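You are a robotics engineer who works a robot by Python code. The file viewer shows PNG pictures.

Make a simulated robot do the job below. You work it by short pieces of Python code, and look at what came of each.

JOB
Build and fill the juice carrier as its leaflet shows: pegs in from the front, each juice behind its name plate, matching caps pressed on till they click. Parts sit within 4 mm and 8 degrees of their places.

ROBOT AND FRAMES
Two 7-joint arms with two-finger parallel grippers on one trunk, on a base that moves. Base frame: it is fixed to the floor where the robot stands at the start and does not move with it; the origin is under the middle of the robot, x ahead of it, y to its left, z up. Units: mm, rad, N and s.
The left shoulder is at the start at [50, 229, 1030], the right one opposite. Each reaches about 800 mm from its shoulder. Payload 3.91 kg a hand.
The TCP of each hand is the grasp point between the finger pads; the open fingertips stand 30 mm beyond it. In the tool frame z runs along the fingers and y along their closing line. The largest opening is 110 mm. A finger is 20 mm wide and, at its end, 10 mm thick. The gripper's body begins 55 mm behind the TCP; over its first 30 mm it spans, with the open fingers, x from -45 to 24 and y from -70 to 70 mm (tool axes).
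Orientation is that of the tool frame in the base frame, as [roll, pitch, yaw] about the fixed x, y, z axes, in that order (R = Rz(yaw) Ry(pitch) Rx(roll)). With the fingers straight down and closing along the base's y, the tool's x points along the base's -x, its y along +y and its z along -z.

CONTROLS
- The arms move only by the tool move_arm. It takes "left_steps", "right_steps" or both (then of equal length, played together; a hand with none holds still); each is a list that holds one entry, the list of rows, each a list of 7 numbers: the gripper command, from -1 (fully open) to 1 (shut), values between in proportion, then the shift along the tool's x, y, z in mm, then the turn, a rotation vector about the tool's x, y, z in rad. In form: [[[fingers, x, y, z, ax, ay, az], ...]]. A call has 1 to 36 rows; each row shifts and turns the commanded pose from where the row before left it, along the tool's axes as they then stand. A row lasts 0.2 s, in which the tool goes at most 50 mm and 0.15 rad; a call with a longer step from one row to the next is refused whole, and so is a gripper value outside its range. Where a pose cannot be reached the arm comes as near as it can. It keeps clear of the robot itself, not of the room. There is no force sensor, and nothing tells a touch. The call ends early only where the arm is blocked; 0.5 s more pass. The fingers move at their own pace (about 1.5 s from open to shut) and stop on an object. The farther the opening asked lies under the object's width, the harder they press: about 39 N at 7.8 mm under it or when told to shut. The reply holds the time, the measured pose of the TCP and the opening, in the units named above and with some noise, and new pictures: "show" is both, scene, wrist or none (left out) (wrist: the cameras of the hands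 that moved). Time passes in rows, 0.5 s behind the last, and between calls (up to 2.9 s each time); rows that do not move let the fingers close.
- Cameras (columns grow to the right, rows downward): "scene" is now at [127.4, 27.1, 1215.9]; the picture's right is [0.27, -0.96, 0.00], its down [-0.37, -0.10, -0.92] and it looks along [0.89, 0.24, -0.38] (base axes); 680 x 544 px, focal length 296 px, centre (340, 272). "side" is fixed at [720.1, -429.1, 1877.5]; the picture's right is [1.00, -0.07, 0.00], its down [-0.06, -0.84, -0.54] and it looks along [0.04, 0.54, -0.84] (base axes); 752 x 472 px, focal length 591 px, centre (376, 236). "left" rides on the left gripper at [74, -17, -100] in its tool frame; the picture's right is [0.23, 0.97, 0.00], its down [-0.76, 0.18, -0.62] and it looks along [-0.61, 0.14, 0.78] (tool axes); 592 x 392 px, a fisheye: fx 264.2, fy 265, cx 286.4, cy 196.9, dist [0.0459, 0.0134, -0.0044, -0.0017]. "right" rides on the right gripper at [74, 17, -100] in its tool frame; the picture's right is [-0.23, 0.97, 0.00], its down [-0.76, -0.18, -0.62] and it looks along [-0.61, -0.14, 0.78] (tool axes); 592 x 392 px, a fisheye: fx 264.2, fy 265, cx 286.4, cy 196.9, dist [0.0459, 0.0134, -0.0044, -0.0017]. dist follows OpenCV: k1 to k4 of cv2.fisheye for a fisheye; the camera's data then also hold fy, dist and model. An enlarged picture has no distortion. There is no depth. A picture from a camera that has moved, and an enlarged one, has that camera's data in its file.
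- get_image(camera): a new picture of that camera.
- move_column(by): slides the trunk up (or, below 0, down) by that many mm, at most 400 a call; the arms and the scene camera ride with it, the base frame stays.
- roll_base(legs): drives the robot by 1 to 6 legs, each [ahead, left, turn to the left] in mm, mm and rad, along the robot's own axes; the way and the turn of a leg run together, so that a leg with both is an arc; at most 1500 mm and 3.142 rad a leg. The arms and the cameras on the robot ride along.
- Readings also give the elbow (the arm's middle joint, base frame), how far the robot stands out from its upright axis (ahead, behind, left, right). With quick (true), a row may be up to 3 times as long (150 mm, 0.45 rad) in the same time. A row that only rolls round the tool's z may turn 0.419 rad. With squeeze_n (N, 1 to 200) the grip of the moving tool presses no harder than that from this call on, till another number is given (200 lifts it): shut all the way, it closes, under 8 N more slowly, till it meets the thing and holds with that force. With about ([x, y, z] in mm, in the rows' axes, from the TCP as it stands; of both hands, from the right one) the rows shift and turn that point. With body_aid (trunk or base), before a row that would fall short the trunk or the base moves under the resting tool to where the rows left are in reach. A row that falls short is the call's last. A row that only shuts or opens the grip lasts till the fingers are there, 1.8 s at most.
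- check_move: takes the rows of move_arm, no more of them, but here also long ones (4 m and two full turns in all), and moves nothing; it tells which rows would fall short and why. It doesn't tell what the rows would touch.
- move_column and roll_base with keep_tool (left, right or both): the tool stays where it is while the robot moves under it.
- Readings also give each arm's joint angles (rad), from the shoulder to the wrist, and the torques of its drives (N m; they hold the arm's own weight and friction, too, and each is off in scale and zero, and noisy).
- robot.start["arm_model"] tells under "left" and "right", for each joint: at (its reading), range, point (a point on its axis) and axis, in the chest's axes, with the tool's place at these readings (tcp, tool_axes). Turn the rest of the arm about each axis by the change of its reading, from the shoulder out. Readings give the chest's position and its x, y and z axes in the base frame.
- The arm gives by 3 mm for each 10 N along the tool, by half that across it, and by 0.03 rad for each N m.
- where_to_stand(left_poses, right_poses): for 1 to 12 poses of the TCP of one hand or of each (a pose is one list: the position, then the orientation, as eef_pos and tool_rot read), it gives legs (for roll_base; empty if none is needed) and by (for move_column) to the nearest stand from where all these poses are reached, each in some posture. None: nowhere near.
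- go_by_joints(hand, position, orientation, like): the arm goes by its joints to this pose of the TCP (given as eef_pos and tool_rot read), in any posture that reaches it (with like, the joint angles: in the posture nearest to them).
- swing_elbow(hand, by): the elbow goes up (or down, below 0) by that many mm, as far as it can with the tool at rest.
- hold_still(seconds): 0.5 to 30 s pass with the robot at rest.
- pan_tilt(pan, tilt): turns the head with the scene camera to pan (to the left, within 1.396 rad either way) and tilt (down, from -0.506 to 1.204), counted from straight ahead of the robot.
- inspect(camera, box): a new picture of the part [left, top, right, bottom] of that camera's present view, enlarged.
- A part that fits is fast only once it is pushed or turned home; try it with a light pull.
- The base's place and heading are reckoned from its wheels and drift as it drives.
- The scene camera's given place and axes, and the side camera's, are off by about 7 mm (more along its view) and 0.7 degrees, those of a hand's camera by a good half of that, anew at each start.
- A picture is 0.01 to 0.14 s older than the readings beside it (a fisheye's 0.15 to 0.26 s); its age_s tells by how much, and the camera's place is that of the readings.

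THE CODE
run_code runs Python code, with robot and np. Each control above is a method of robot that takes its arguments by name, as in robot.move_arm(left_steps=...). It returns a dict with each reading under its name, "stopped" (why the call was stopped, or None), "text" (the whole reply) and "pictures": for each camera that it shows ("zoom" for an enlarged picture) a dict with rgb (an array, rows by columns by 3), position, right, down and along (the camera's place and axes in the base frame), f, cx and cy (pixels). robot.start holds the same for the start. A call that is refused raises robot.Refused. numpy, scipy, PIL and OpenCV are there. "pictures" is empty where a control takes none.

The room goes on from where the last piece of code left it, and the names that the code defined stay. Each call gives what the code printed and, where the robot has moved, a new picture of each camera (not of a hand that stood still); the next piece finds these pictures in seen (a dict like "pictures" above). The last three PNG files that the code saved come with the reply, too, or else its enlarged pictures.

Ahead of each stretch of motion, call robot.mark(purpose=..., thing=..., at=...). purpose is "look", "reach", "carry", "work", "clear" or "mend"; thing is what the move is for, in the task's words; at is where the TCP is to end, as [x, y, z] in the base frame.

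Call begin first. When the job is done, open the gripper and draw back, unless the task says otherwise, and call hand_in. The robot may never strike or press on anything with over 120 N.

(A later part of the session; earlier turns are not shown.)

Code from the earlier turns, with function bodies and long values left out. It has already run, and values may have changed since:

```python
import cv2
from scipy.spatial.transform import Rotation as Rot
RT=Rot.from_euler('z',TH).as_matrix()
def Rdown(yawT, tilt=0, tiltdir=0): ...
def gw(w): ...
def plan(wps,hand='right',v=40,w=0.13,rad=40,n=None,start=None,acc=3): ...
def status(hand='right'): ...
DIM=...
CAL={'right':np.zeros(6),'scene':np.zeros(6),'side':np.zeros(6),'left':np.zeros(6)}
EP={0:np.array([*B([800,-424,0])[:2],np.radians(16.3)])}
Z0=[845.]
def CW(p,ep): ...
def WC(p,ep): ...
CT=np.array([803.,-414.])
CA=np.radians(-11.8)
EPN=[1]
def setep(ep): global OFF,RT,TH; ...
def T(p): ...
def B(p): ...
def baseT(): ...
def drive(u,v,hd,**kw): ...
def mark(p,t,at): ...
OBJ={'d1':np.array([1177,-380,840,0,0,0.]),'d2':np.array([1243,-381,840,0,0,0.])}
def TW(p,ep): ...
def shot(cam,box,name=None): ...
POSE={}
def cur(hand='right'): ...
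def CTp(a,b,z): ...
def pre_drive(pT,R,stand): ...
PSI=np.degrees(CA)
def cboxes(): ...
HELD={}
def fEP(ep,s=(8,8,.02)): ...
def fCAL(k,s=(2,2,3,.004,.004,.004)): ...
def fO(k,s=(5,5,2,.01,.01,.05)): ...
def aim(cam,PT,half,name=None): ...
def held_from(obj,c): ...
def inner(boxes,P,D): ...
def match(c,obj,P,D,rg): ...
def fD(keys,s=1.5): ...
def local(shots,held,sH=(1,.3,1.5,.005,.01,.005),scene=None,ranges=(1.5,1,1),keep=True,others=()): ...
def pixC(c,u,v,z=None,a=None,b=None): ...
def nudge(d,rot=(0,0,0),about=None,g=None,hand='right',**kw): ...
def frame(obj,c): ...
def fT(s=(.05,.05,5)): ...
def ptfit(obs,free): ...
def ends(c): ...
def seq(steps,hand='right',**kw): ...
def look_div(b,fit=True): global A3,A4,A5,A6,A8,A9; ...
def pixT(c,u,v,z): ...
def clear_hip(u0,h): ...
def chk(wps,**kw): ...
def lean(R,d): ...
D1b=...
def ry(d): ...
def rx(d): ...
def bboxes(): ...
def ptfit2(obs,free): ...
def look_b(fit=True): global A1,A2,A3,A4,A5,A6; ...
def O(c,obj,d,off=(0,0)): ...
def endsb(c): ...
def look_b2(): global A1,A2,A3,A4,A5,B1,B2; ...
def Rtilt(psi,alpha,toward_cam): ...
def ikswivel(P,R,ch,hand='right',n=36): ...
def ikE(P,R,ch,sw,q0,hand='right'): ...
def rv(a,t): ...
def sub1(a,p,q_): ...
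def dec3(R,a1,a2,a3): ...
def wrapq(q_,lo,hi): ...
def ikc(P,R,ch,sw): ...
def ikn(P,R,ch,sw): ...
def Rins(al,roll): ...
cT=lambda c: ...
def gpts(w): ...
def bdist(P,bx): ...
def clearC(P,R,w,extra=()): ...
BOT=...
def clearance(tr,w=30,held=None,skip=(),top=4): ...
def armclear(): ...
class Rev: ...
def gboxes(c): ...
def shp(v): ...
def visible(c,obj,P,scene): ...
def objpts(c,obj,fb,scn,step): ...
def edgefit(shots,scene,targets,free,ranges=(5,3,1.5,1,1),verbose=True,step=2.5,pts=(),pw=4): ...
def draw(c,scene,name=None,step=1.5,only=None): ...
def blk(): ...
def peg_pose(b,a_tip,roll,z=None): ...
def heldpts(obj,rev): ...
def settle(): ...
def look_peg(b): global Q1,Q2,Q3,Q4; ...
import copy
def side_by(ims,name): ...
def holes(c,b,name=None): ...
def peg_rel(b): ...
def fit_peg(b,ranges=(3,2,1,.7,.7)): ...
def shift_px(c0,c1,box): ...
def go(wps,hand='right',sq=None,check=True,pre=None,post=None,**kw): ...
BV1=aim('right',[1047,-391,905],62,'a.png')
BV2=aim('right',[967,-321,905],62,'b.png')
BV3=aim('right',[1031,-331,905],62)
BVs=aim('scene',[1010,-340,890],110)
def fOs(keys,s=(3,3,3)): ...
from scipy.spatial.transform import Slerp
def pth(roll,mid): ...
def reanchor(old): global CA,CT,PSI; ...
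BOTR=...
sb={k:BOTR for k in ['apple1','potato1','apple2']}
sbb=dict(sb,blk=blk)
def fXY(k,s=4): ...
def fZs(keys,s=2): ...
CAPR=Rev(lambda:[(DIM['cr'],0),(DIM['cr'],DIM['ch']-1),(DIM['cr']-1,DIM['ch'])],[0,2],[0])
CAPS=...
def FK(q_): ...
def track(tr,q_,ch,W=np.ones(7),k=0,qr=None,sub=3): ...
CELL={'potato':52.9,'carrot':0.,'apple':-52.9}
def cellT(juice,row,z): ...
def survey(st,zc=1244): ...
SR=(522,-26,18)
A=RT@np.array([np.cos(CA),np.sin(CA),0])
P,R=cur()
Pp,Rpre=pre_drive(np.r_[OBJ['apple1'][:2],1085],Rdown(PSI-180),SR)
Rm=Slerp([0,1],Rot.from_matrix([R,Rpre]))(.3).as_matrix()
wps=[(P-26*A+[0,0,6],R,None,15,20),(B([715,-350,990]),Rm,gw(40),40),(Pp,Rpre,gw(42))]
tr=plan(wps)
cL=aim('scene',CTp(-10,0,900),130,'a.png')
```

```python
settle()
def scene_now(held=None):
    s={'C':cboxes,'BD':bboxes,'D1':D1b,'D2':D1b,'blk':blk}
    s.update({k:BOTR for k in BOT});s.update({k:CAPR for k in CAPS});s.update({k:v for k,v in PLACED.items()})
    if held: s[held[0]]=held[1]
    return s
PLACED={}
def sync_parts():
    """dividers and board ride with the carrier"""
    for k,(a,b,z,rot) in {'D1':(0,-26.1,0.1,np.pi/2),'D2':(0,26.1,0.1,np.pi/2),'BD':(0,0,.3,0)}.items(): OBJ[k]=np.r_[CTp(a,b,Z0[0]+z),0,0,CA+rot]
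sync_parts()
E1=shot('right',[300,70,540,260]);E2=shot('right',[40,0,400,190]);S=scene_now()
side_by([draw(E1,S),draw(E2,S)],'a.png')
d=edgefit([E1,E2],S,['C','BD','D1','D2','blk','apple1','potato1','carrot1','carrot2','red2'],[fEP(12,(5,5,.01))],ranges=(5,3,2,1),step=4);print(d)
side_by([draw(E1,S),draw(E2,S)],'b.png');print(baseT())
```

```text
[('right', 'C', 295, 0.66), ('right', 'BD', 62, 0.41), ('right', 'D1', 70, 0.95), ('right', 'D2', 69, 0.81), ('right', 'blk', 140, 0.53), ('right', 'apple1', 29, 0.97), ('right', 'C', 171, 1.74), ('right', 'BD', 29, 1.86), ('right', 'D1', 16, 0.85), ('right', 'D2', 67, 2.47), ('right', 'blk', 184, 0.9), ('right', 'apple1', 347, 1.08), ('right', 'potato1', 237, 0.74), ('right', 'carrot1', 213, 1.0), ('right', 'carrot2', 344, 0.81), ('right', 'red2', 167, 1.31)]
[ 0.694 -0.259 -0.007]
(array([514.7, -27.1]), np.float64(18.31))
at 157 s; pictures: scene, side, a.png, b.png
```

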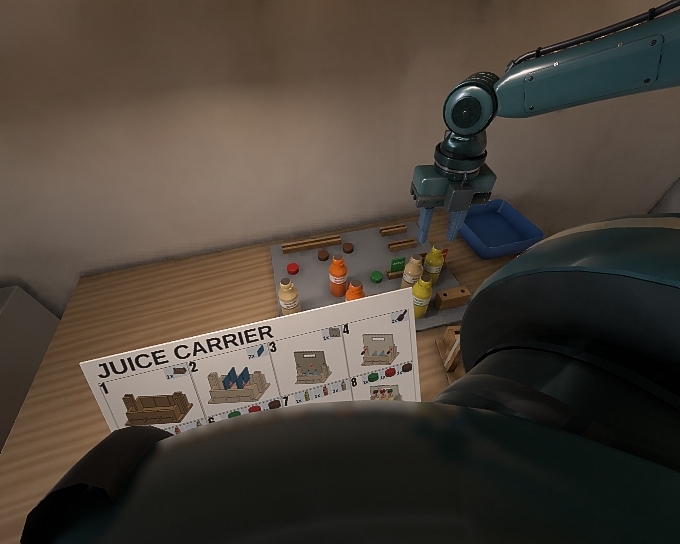

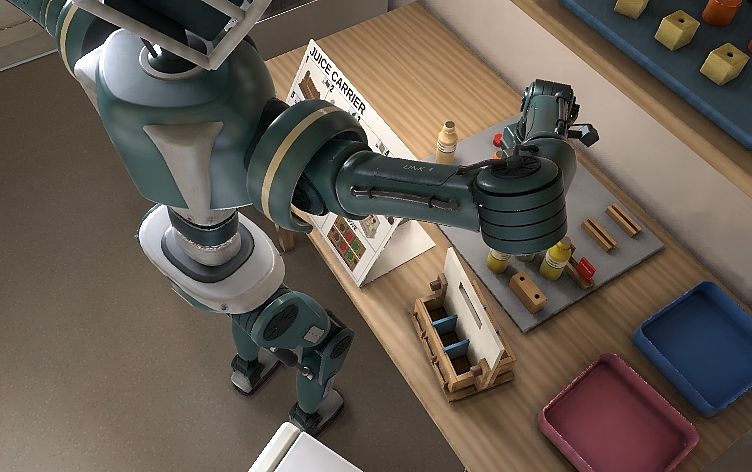

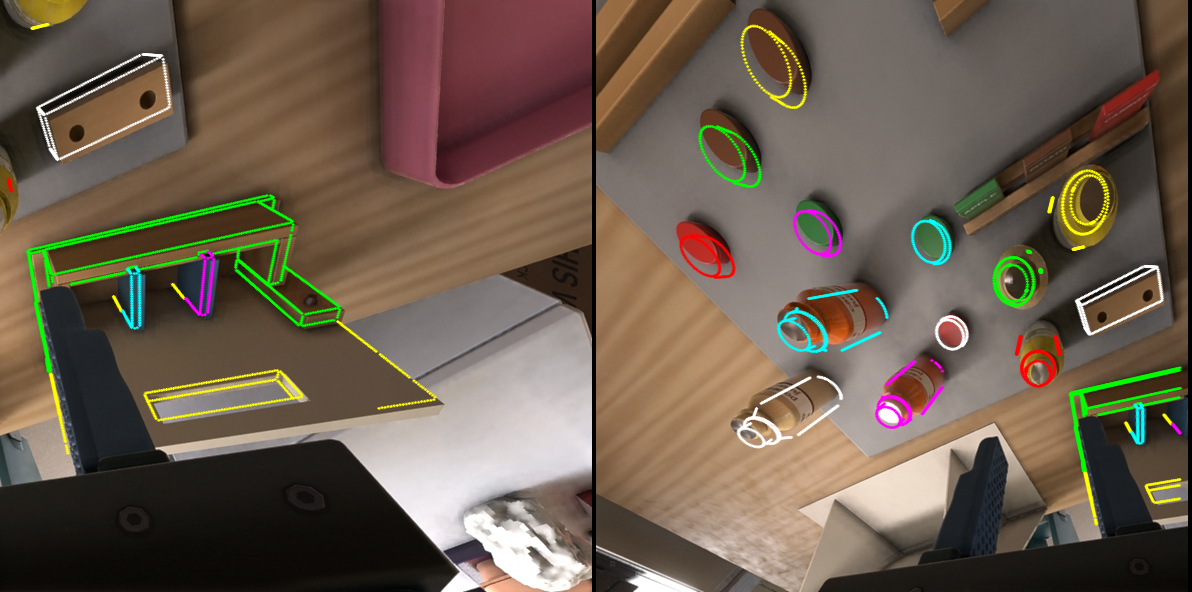

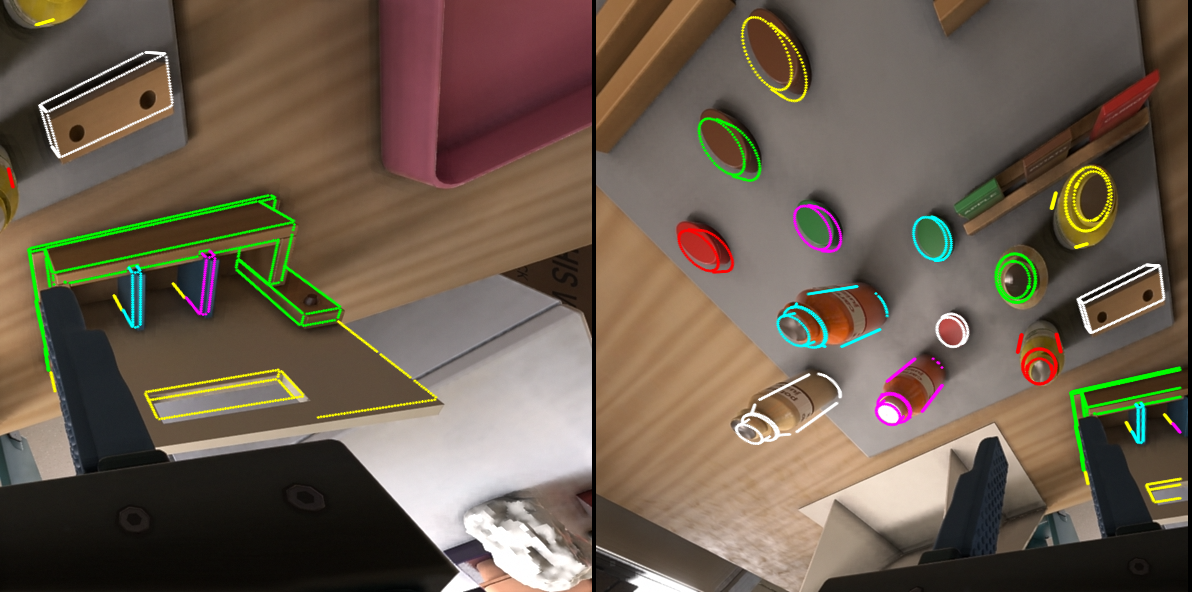

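```python
def fP(shots,s=(3,3,3,.008,.008,.008)):
    for c in shots:
        if '_o' not in c: c['_o']={k:copy.deepcopy(c[k]) for k in('position','right','down','along','tcp')}
    st=[shots[0].get('_d',np.zeros(6))]
    def se(v):
        st[0]=v;Q=Rot.from_rotvec(v[3:]).as_matrix()
        for c in shots:
            o=c['_o'];P0,R0=o['tcp'];c['_d']=v;c['tcp']=(P0+v[:3],Q@R0)
            if c['cam']=='right':
                c['position']=P0+v[:3]+Q@(np.array(o['position'])-P0)
                for k in('right','down','along'): c[k]=Q@np.array(o[k])
    return (lambda:st[0],se,s)
def dshow(c): print('  true-read',np.round(RT.T@c['_d'][:3],1),np.round(np.degrees(RT.T@c['_d'][3:]),2),'true TCP',T(c['tcp'][0]))
EP[12]=EP[11].copy();setep(12)
tg=['C','BD','D1','D2','blk','apple1','potato1','apple2','carrot1','carrot2','potato2']+list(CAPS)
OBJ['blk'][:3]=[967.4,-410.1,870.6]
d=edgefit([E1,E2],S,tg,[fP([E1,E2],(5,5,5,.015,.015,.015))],ranges=(5,3,2,1),step=4);dshow(E1)
side_by([draw(E1,S),draw(E2,S)],'b.png')
```

```text
[('right', 'C', 337, 0.63), ('right', 'BD', 107, 0.33), ('right', 'D1', 88, 0.27), ('right', 'D2', 88, 0.86), ('right', 'blk', 144, 1.11), ('right', 'apple1', 37, 0.78), ('right', 'apple2', 76, 0.69), ('right', 'C', 147, 1.44), ('right', 'BD', 40, 0.62), ('right', 'D1', 12, 0.47), ('right', 'D2', 88, 1.39), ('right', 'blk', 183, 0.73), ('right', 'apple1', 293, 0.91), ('right', 'potato1', 324, 0.97), ('right', 'apple2', 355, 0.67), ('right', 'carrot1', 233, 0.93), ('right', 'carrot2', 227, 1.48), ('right', 'potato2', 310, 0.88), ('right', 'red1', 75, 1.3), ('right', 'brown1', 100, 0.84), ('right', 'brown2', 85, 0.61), ('right', 'green1', 69, 0.96), ('right', 'green2', 81, 1.21), ('right', 'red2', 116, 1.54)]
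  true-read [-0.6  1.6 -2.9] [ 0.18 -0.31  0.27] true TCP [ 959.9 -319.  1084.4]
at 157 s; pictures: b.png
```

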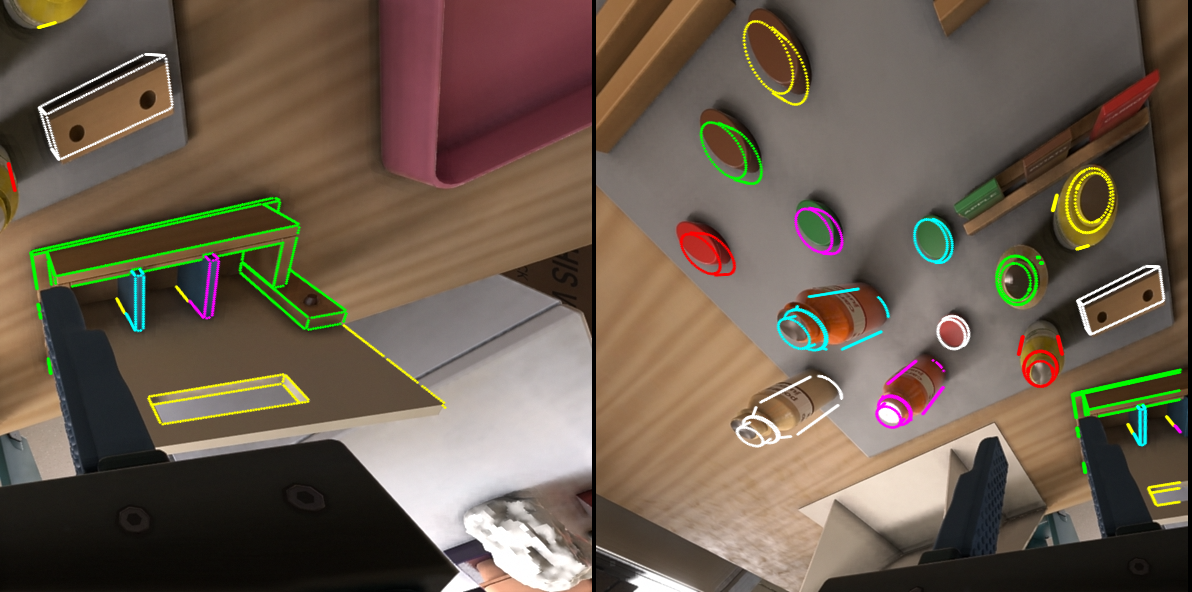

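```python
RB=Rdown(PSI-180)
def fXYZ(k,s=(4,4,2.5)):
    def se(v): OBJ[k]=np.r_[v,OBJ[k][3:]]
    return (lambda:OBJ[k][:3].copy(),se,s)
def look_obj(k,zc,half,ranges=(4,2.5,1.5,1)):
    global L1
    settle();L1=aim('right',OBJ[k][:3]+[0,0,zc],half);S=scene_now();o=OBJ[k].copy()
    d=edgefit([L1],S,[k],[fXYZ(k)],ranges=ranges,step=4);print(k,np.round(OBJ[k][:3],1),'shift',np.round(d,1),'in tool',np.round(held_from(k,L1)[:3],1))
    side_by([draw(L1,S,only=[k]),L1['rgb']],'a.png')
mark('reach','apple juice bottle',np.r_[OBJ['apple1'][:2],969])
go([(B(np.r_[OBJ['apple1'][:2],994]),RB,gw(42))]);armclear();look_obj('apple1',85,50)
```

```text
right t 158.2 TCP [ 962.4 -321.3  993.1] z-axis [-0.001 -0.005 -1.   ] x-axis [ 0.977 -0.212  0.   ] w 40.7 
  q [-0.281, 1.944, -0.175, 2.079, 1.686, -1.0, -2.115] elbow [ 773.3 -491.6 1342.5] chest z 1245.0 
  tq [4.68, 9.05, 4.31, 0.56, -0.05, -0.05, -0.1] stopped None
  rows 4 miss [-0.7 -1.  -0.9] rot [-0.29  0.06 -0.08]
  forearm [('shelf', 76), ('leaflet5', 130)]  upper [('shelf', 70), ('leaflet5', 186)]
   [('right', 'apple1', 367, 0.23)]
apple1 [ 961.9 -323.5  830.3] shift [-1.2 -3.1 -1.8] in tool [  0.1   1.3 163. ]
at 159 s; pictures: scene, right, side, a.png
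```

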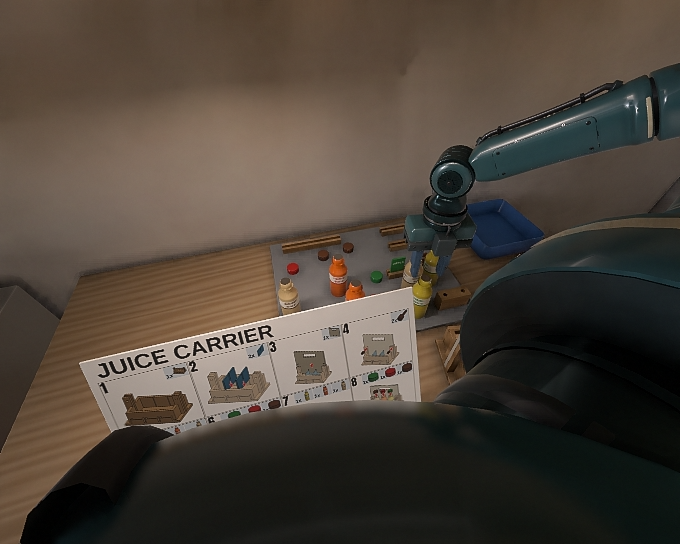

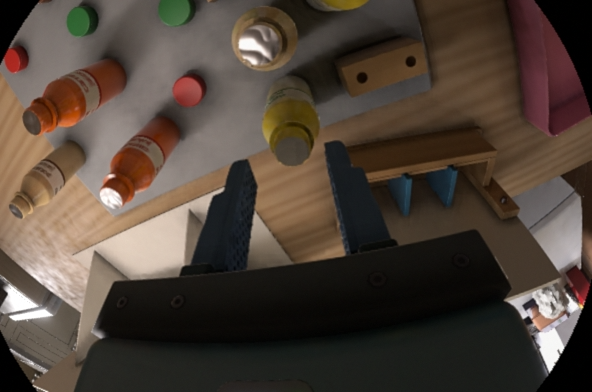

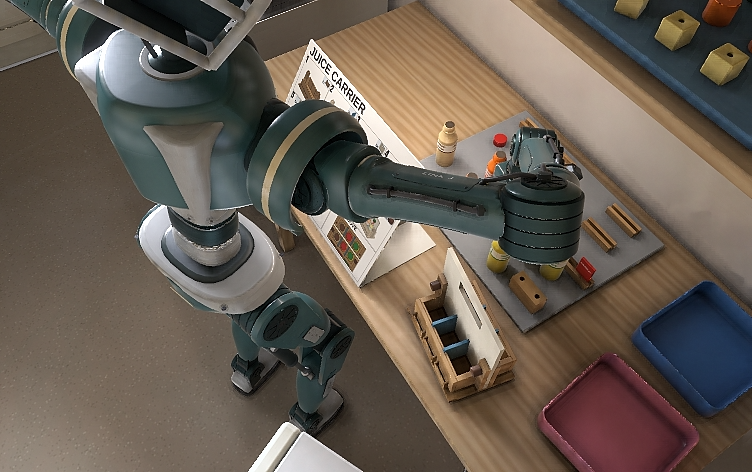

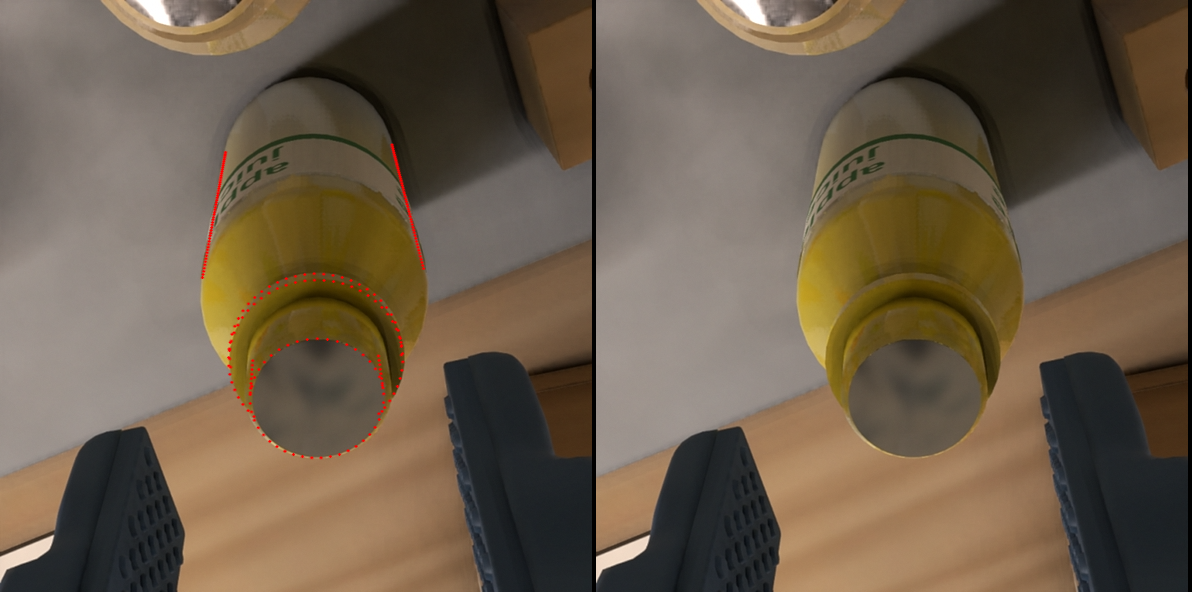

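```python
DIM.update(bnr=11.4,btr=10.5,bch=5)
BOTR.prof=lambda:[(DIM['br']-.8,0),(DIM['br'],.8),(DIM['br'],DIM['bz1']),(DIM['bnr']+.3,DIM['bz2']),(DIM['bcr'],DIM['bz2']+.01),(DIM['bcr'],DIM['bz2']+DIM['bcz']),(DIM['bnr'],DIM['bz2']+DIM['bcz']+.01),(DIM['bnr'],DIM['bH_']-DIM['bch']),(DIM['btr'],DIM['bH_'])]
BOTR.rings=[1,4,5,6,8];BOTR.sides=[1,2,6,7]
L1b=aim('right',OBJ['apple1'][:3]+[0,0,108],24)
keep={k:OBJ[k].copy() for k in sb};OBJ['apple1'][:3]=[963.2,-320.4,832.1]
L1['scene']=L1b['scene']={'apple1':BOTR}
g=fP([L1,L1b],(4,4,4,.01,.01,.002));g[1](np.r_[RT@[1.2,3.1,1.8],0,0,0])
d=edgefit([BV1,BV2,BV3,BVs,L1,L1b],sbb,list(sb),[fXY(k,1) for k in sb]+[fZs(list(sb),1),fD(['br','bz1','bz2','bnr','bcr','bcz','bH_','btr','bch'],1),g,fCAL('scene',(1,1,1,.001,.001,.001))],ranges=(1.5,1,.7),step=4)
print({k:np.round(OBJ[k][:3],1) for k in sb},{k:round(DIM[k],2) for k in ['br','bz1','bz2','bnr','bcr','bcz','bH_','btr','bch']});dshow(L1);print(held_from('apple1',L1))
side_by([draw(L1,L1['scene']),draw(L1b,L1['scene']),draw(BV1,sb)],'a.png');side_by([L1b['rgb'],cv2.resize(BV1['rgb'][400:550,270:420],None,fx=4,fy=4,interpolation=cv2.INTER_CUBIC)],'b.png')
```

```text
[('right', 'potato1', 207, 0.16), ('right', 'apple2', 457, 0.12), ('right', 'apple1', 341, 0.21), ('right', 'potato1', 286, 0.16), ('right', 'apple1', 81, 0.14), ('right', 'potato1', 404, 0.14), ('right', 'apple2', 223, 0.09), ('scene', 'apple1', 469, 0.11), ('scene', 'potato1', 317, 0.11), ('scene', 'apple2', 365, 0.12), ('right', 'apple1', 463, 0.08), ('right', 'apple1', 297, 0.05)]
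{'apple1': array([ 962.9, -320.3,  832.7]), 'potato1': array([1026.8, -331.1,  832.7]), 'apple2': array([1043.3, -392.5,  832.7])} {'br': 21.11, 'bz1': 80.01, 'bz2': 101.98, 'bnr': 11.4, 'bcr': 14.5, 'bcz': 2.55, 'bH_': 117.19, 'btr': 10.32, 'bch': 5.0}
  true-read [0.7 3.7 1.1] [-0.18  0.   -0.  ] true TCP [ 962.9 -317.6  994.4]
[  0.371   1.354 161.718  -3.116   0.334  -0.   ]
at 159 s; pictures: a.png, b.png
```

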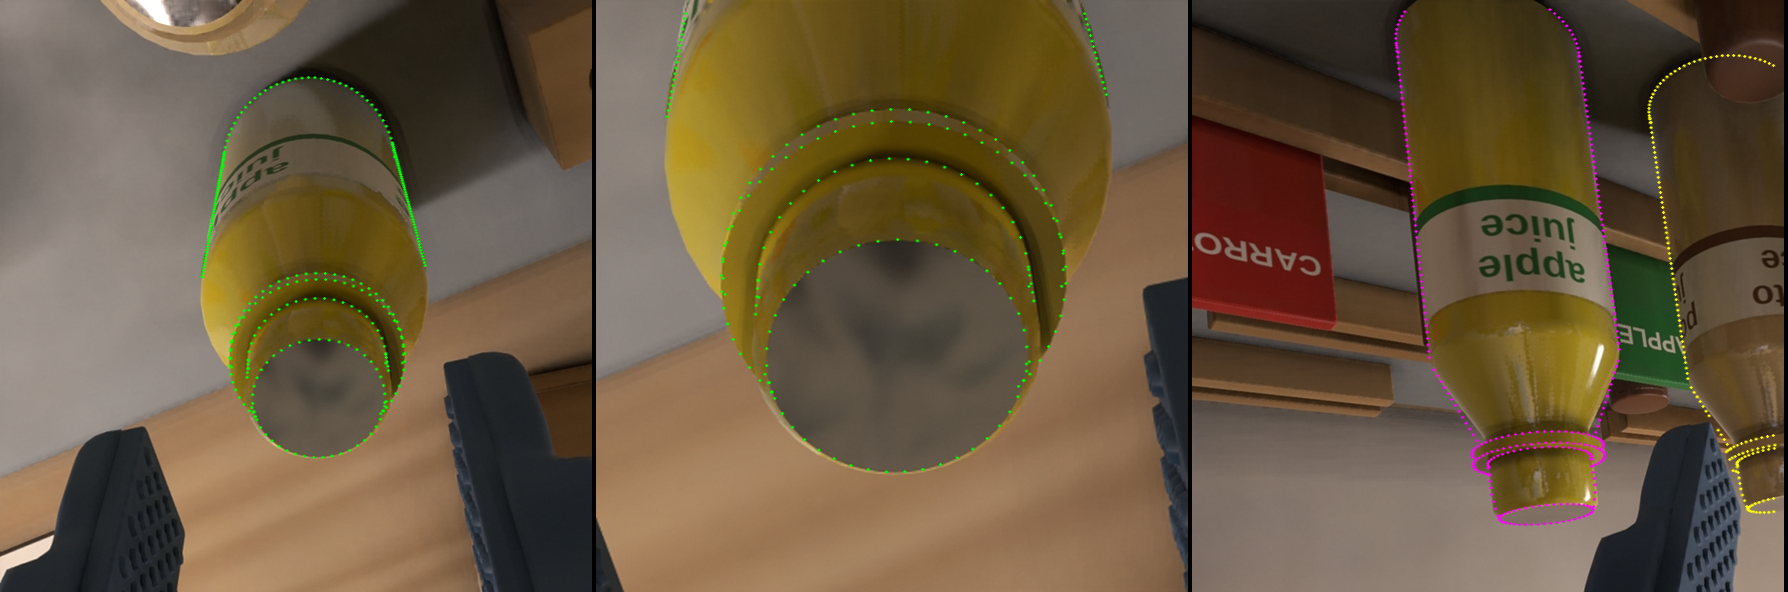

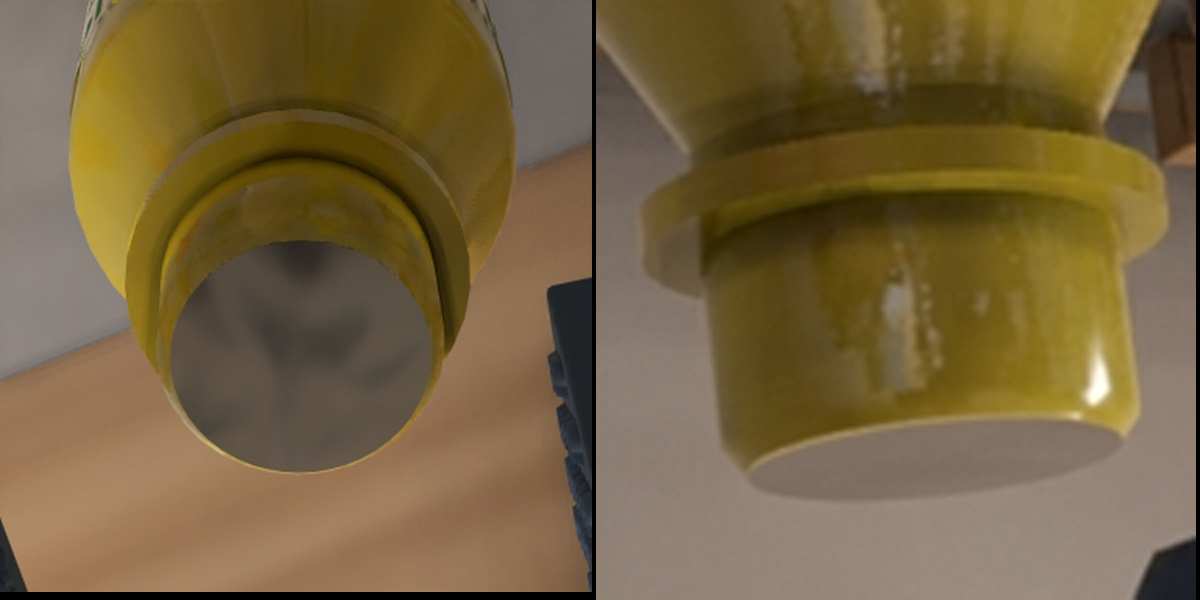

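```python
DIM['bch']=1.5
POSE['right']=L1['tcp']
def fit_held(name,rev,zc,half,s=(1.5,.7,1.5,.02,.02,.0001),ranges=(2.5,1.5,1,.7)):
    global L2
    settle();P_,R_=cur();h=HELD[name];L2=aim('right',T(P_+R_@(h[:3]-[0,0,zc])),half)
    d=edgefit([L2],{name:rev},[name],[fHr(name,s)],ranges=ranges,step=4);hshow(name);side_by([draw(L2,{name:rev}),L2['rgb']],'a.png')
def fHr(k,s):
    """position, and small turns in tool axes"""
    h0=HELD[k].copy();st=[np.r_[h0[:3],0,0,0]]
    def se(v): st[0]=v;HELD[k]=np.r_[v[:3],(Rot.from_rotvec(v[3:])*Rot.from_rotvec(h0[3:])).as_rotvec()]
    return (lambda:st[0],se,s)
def hshow(k):
    h=HELD[k];ax=Rot.from_rotvec(h[3:]).as_matrix()[:,2];print('  held',k,np.round(h[:3],2),'axis lean (x,y) deg',np.round(np.degrees(ax[:2]),2))
go([(B(OBJ['apple1'][:3]+[0,0,136]),RB,None,0,14)],post=1,sq=35)
HELD['hb_']=np.array([0,0,136,np.pi,0,0]);fit_held('hb_',BOTR,80,50)
```

```text
right t 160.7 TCP [ 963.9 -321.8  968.3] z-axis [ 0.002  0.005 -1.   ] x-axis [ 0.978 -0.207  0.   ] w 21.7 
  q [-0.393, 1.909, -0.126, 2.054, 1.628, -0.955, -2.107] elbow [ 783.5 -490.7 1328. ] chest z 1244.8 
  tq [4.04, 9.12, 4.84, 0.54, 0.09, -0.08, -0.06] stopped None
  rows 5 miss [ 1.  -1.4 -0.4] rot [ 0.28 -0.09  0.24]
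   [('right', 'hb_', 369, 0.16)]
  held hb_ [ -0.93   1.72 135.98] axis lean (x,y) deg [-0.03 -0.79]
at 161 s; pictures: scene, right, side, a.png
```

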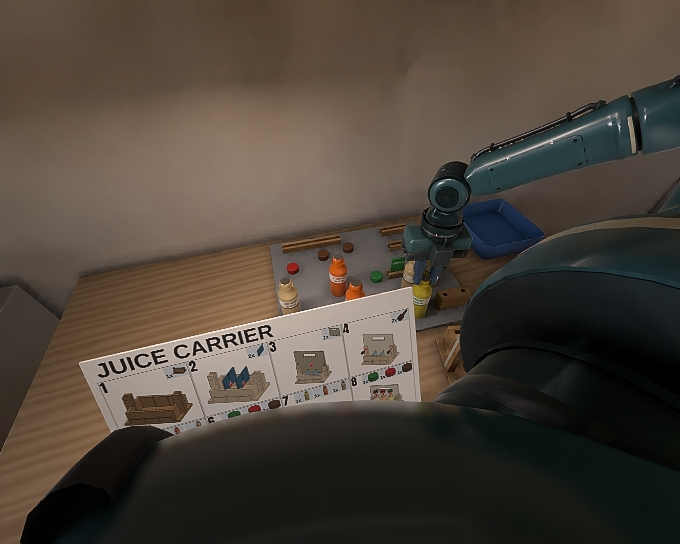

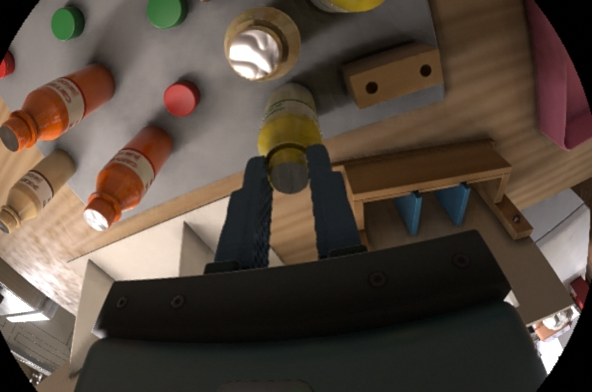

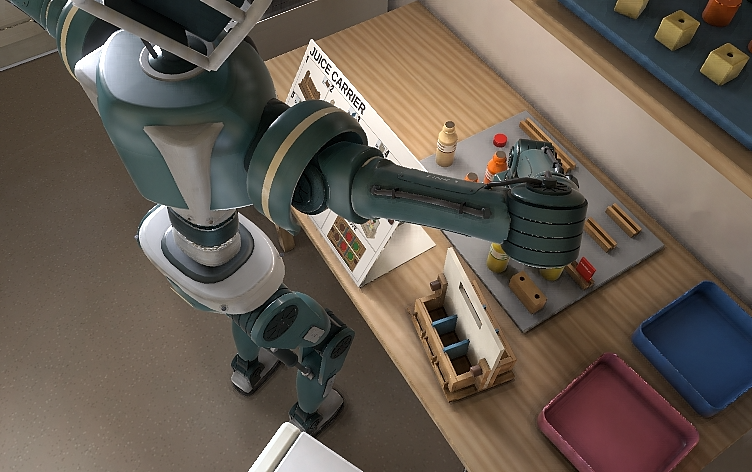

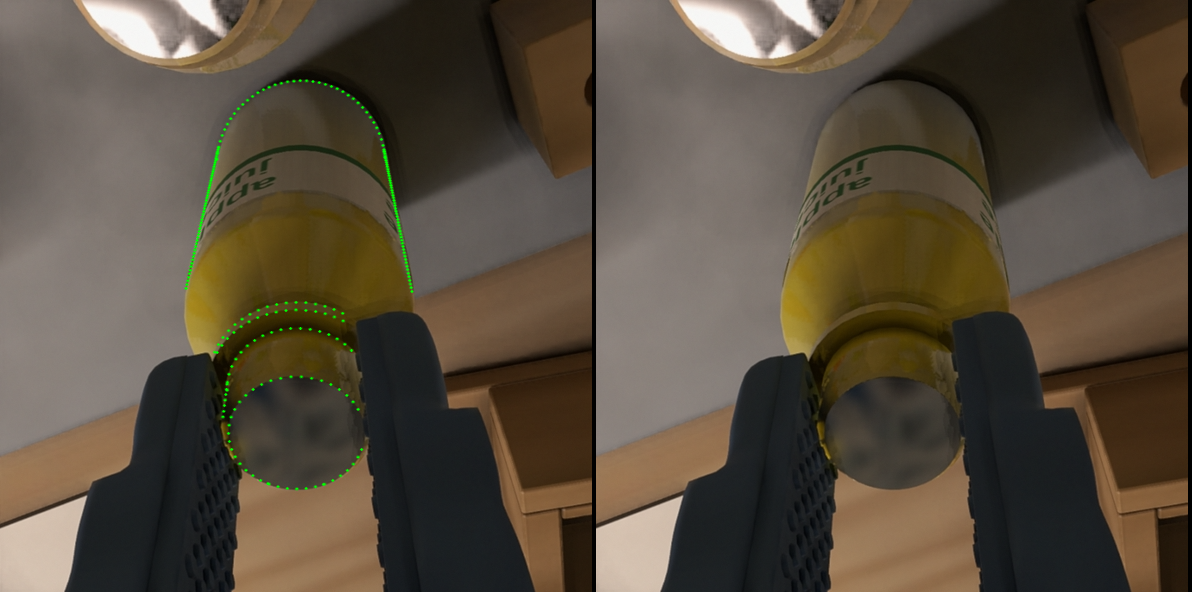

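```python
def bot_pose(pC,R=None,name='hb_'):
    """TCP pose with the held thing upright, its base at carrier point pC"""
    h=HELD[name];R=RB if R is None else R;ax=Rot.from_rotvec(h[3:]).as_matrix()[:,2]
    R=Rot.align_vectors([[0,0,1.]],[R@ax])[0].as_matrix()@R
    return CW(np.array(pC,float),EPN[0])-R@h[:3],R
def rel(name,c,tgt):
    R,t=frame(name,c);Rc,tc=frame('C',c);p=(t-tc)@Rc;ax=Rc.T@R[:,2];print('  in carrier',np.round(p,2),'err',np.round(p[:2]-tgt,2),'lean (a,b) deg',np.round(np.degrees(ax[:2]),2));return p,ax
def look_cell(a,b,name='hb_',rev=None,ranges=(4,2.5,1.5,1,.7)):
    global K1,K2
    rev=rev or BOTR;settle();K1=aim('right',CTp(a,b,905),55);K2=aim('right',CTp(a*.5,b*.3,920),125);S=scene_now((name,rev))
    tg=['C','D1','D2','BD',name]
    edgefit([K1,K2],S,tg,[fP([K1,K2],(4,4,4,.01,.01,.01)),fHr(name,(1,.7,.5,.015,.015,.0001)),fO('BD',(.3,.3,.3,.002,.005,.002)),fO('D1',(.5,.5,.2,.01,.01,.01)),fO('D2',(.5,.5,.2,.01,.01,.01))],ranges=ranges,step=3)
    dshow(K1);hshow(name);POSE['right']=K1['tcp'];side_by([draw(K1,S,only=tg),draw(K2,S,only=tg)],'a.png');side_by([K1['rgb'],K2['rgb']],'b.png');return rel(name,K1,[a,b])
del BOT['apple1']
P,R=cur();Ph,Rh=bot_pose([34,CELL['apple'],70])
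wps=[(P+[0,0,30],R,None,10,20),(P+[0,0,80]+RT@[-15,-15,0],R,None,35),(Ph+[0,0,8]+22*A,Rh,None,20,35),(Ph,Rh,None,0,15)]
clearance(plan(wps)[2:],22,heldpts('hb_',BOTR),top=5)
mark('carry','apple juice bottle',cellT('apple','rear',966))
if go(wps): armclear();look_cell(27.3,CELL['apple'])
```

```text
clear 10 [(('held', 'carrier'), 8, 9), (('tip+', 'carrier'), 20, 9), (('tip-', 'carrier'), 20, 9), (('fing+', 'carrier'), 25, 9), (('fing-', 'carrier'), 25, 9)]
right t 164.0 TCP [ 824.4 -475.8 1035.5] z-axis [ 0.002  0.017 -1.   ] x-axis [ 0.978 -0.208 -0.002] w 21.7 
  q [0.648, 2.368, -1.319, 2.204, 1.899, -0.857, -2.824] elbow [ 591.3 -487.9 1415.9] chest z 1246.0 
  tq [-2.92, 7.46, 4.02, -1.09, 0.05, -0.16, -0.1] stopped None
  rows 12 miss [-1.9 -1.8 -0.7] rot [0.18 0.02 0.14]
  forearm [('shelf', 134), ('board', 169)]  upper [('leaflet5', 188), ('leaflet4', 203)]
   [('right', 'C', 280, 0.24), ('right', 'D1', 44, 0.32), ('right', 'D2', 24, 0.34), ('right', 'BD', 12, 0.05), ('right', 'hb_', 437, 0.07), ('right', 'C', 487, 0.43), ('right', 'D1', 48, 0.28), ('right', 'D2', 119, 0.15), ('right', 'BD', 197, 0.21), ('right', 'hb_', 485, 0.13)]
  true-read [ 5.1  2.7 -2. ] [0.04 0.96 0.34] true TCP [ 829.9 -473.  1033.6]
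  held hb_ [ -0.73   2.2  135.6 ] axis lean (x,y) deg [-0.02 -1.02]
  in carrier [ 35.05 -51.69  67.84] err [7.75 1.21] lean (a,b) deg [1.05 0.25]
at 165 s; pictures: scene, right, side, a.png, b.png
```

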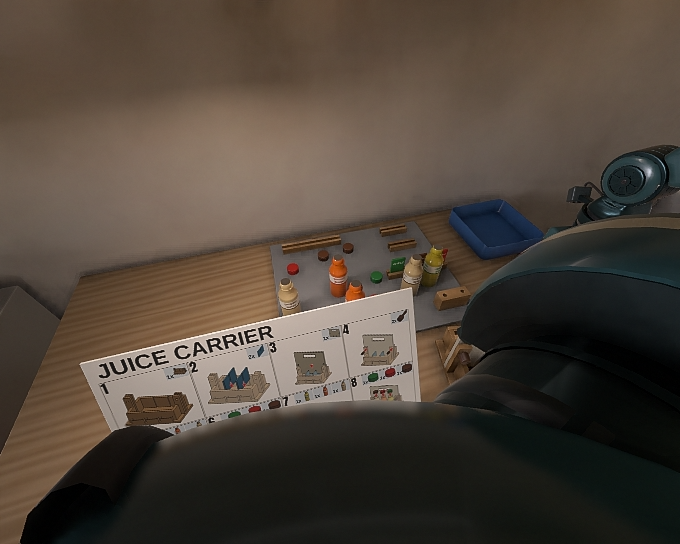

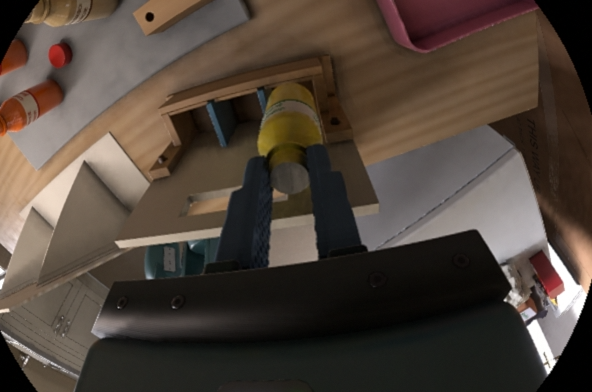

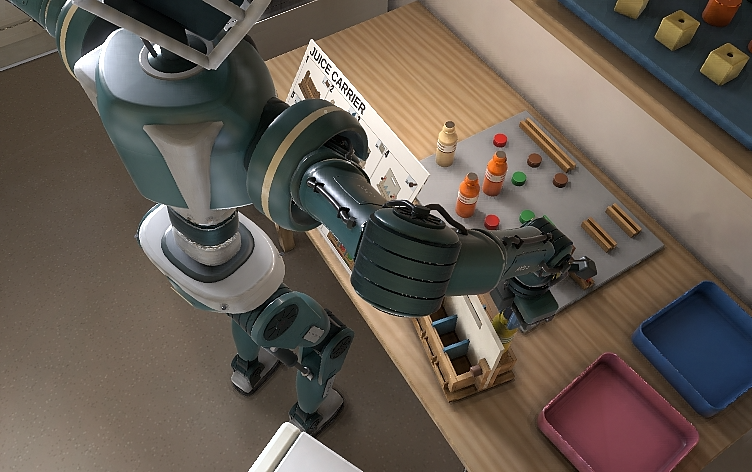

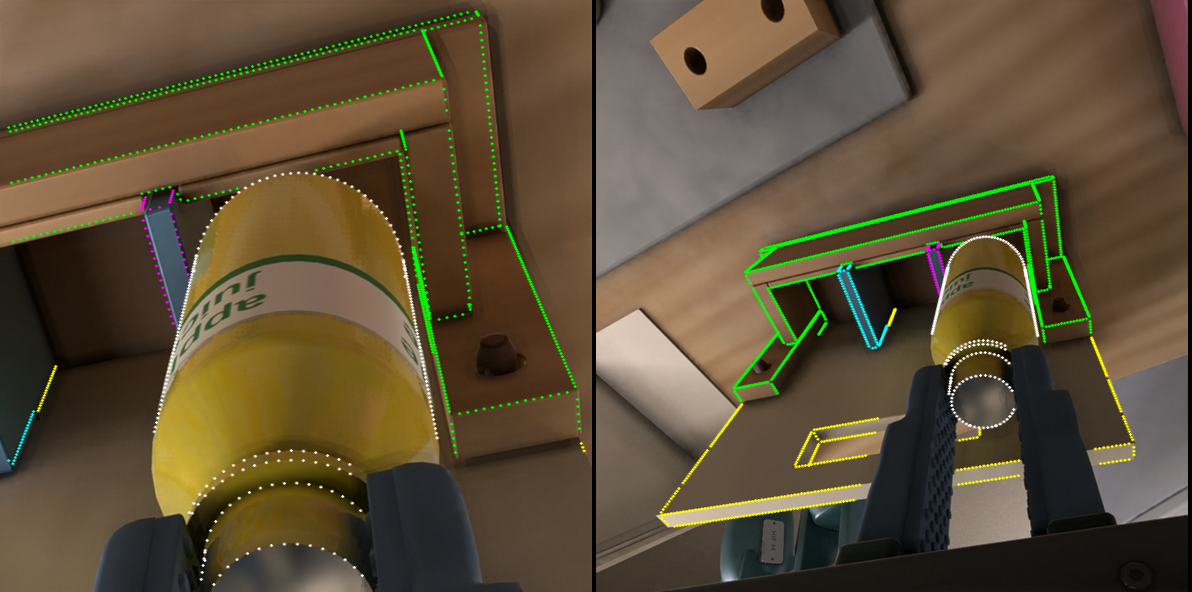

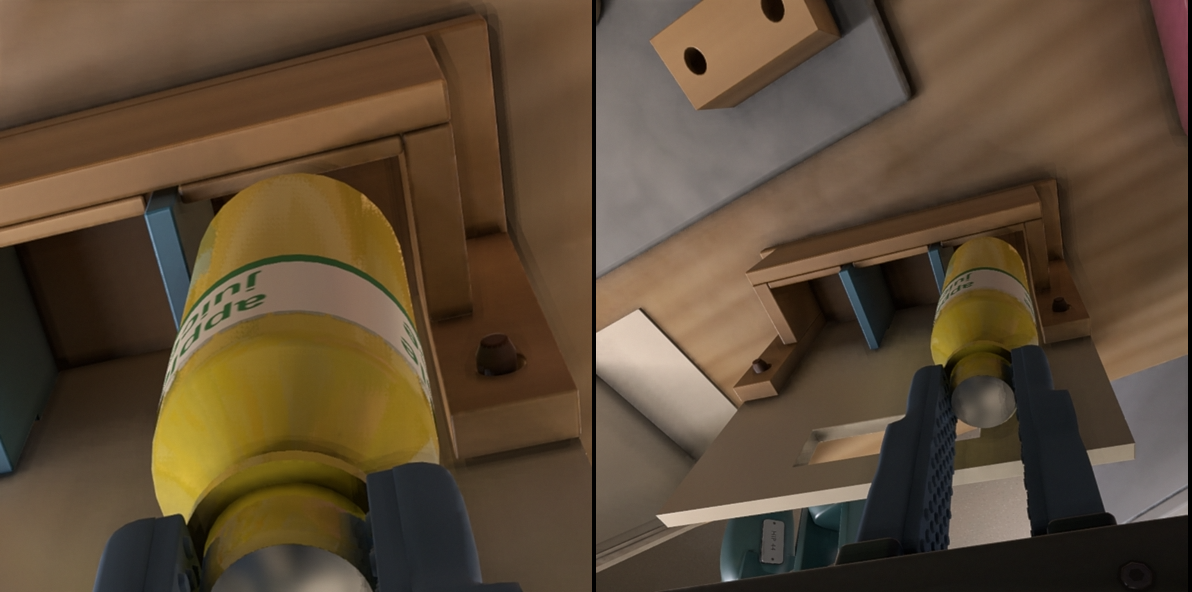

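```python
S=scene_now(('hb_',BOTR));tg=['C','D1','D2','BD','hb_']
g=fP([K1,K2],(5,5,5,.004,.004,.006));g[1](K1['_d']*[.5,.5,1,.3,.3,1])
d=edgefit([K1,K2],S,tg,[g,fD(['Db','Ab','Al','Wb','Hl','Wo'],1),fO('BD',(.3,.3,.3,.002,.005,.002))],ranges=(2,1.5,1,.7),step=3)
dshow(K1);print({k:round(DIM[k],2) for k in ['Db','Ab','Al','Wb','Hl','Wo']},OBJ['BD']);p,ax=rel('hb_',K1,[27.3,-52.9])
side_by([draw(K1,S,only=tg),draw(K2,S,only=tg)],'a.png')
print('D1',WC(TW(OBJ['D1'][:3],12),12),'D2',WC(TW(OBJ['D2'][:3],12),12))
```

```text
[('right', 'C', 287, 0.11), ('right', 'D1', 44, 0.31), ('right', 'D2', 17, 0.44), ('right', 'BD', 11, 0.48), ('right', 'hb_', 437, 0.07), ('right', 'C', 485, 0.3), ('right', 'D1', 47, 0.26), ('right', 'D2', 118, 0.12), ('right', 'BD', 199, 0.16), ('right', 'hb_', 485, 0.13)]
  true-read [ 3.6  2.9 -2. ] [-0.08  0.3   0.42] true TCP [ 828.4 -472.7 1033.6]
{'Db': 61.6, 'Ab': 61.71, 'Al': 50.19, 'Wb': 99.53, 'Hl': 50.47, 'Wo': 86.23} [ 803.264 -414.815  830.686    0.      -0.001   -0.213]
  in carrier [ 35.16 -51.69  67.82] err [7.86 1.21] lean (a,b) deg [0.37 0.23]
D1 [ -0.002 -26.112   0.099] D2 [ 0.005 26.089  0.097]
at 165 s; pictures: a.png
```

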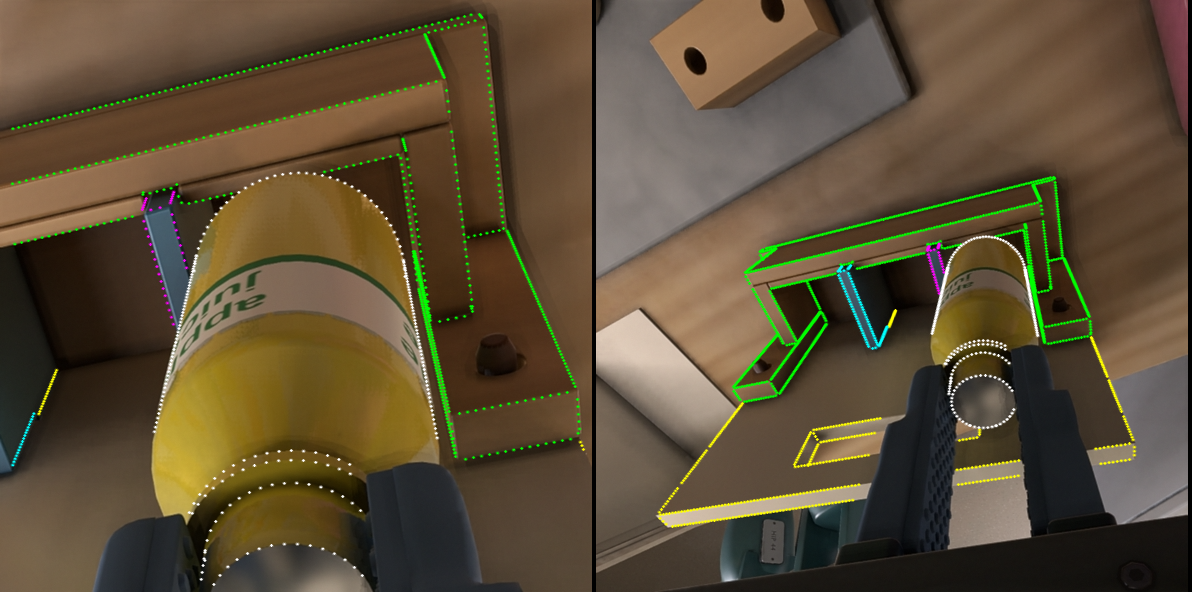

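```python
CELL={'potato':52.6,'carrot':0.,'apple':-52.6};AC=27.2
POSE['right']=K1['tcp']
go([(*bot_pose([AC,-52.6,65]),None,2,6),(*bot_pose([AC,-52.6,42]),None,0,8)])
def look_cell(a,b,name='hb_',rev=None,ranges=(4,2.5,1.5,1,.7),zc=905,d0=None):
    global K1,K2
    rev=rev or BOTR;settle();K1=aim('right',CTp(a,b,zc),55);K2=aim('right',CTp(a*.5,b*.3,920),125);S=scene_now((name,rev))
    tg=['C','D1','D2','BD',name];g=fP([K1,K2],(4,4,4,.004,.004,.006))
    if d0 is not None: g[1](d0.copy())
    edgefit([K1,K2],S,tg,[g,fHr(name,(1,.7,.5,.015,.015,.0001)),fO('BD',(.2,.2,.2,.001,.002,.001))],ranges=ranges,step=3)
    dshow(K1);hshow(name);POSE['right']=K1['tcp'];side_by([draw(K1,S,only=tg),draw(K2,S,only=tg)],'a.png');side_by([K1['rgb'],K2['rgb']],'b.png');return rel(name,K1,[a,b])
DC=K1['_d'].copy();look_cell(AC,-52.6,d0=DC,zc=895)
```

```text
right t 166.2 TCP [ 818.1 -475.5 1008.4] z-axis [ 0.011  0.019 -1.   ] x-axis [ 0.975 -0.221  0.006] w 21.7 
  q [0.635, 2.33, -1.398, 2.211, 1.826, -0.768, -2.779] elbow [ 600.6 -491.4 1407. ] chest z 1245.9 
  tq [-2.74, 8.16, 3.43, -0.17, -0.03, -0.06, -0.08] stopped None
  rows 7 miss [-1.4 -3.1  0.6] rot [ 0.06 -0.39 -0.61]
   [('right', 'C', 298, 0.18), ('right', 'D1', 58, 0.21), ('right', 'D2', 24, 0.36), ('right', 'BD', 10, 0.61), ('right', 'hb_', 427, 0.07), ('right', 'C', 512, 0.34), ('right', 'D1', 59, 0.37), ('right', 'D2', 118, 0.09), ('right', 'BD', 212, 0.17), ('right', 'hb_', 465, 0.15)]
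  true-read [ 1.9  2.8 -1.2] [0.02 0.29 0.42] true TCP [ 820.1 -472.5 1007.3]
  held hb_ [ -0.68   2.15 135.35] axis lean (x,y) deg [ 0.04 -0.99]
  in carrier [ 28.05 -52.34  41.74] err [0.85 0.26] lean (a,b) deg [-0.02 -0.15]
at 167 s; pictures: scene, right, side, a.png, b.png
```

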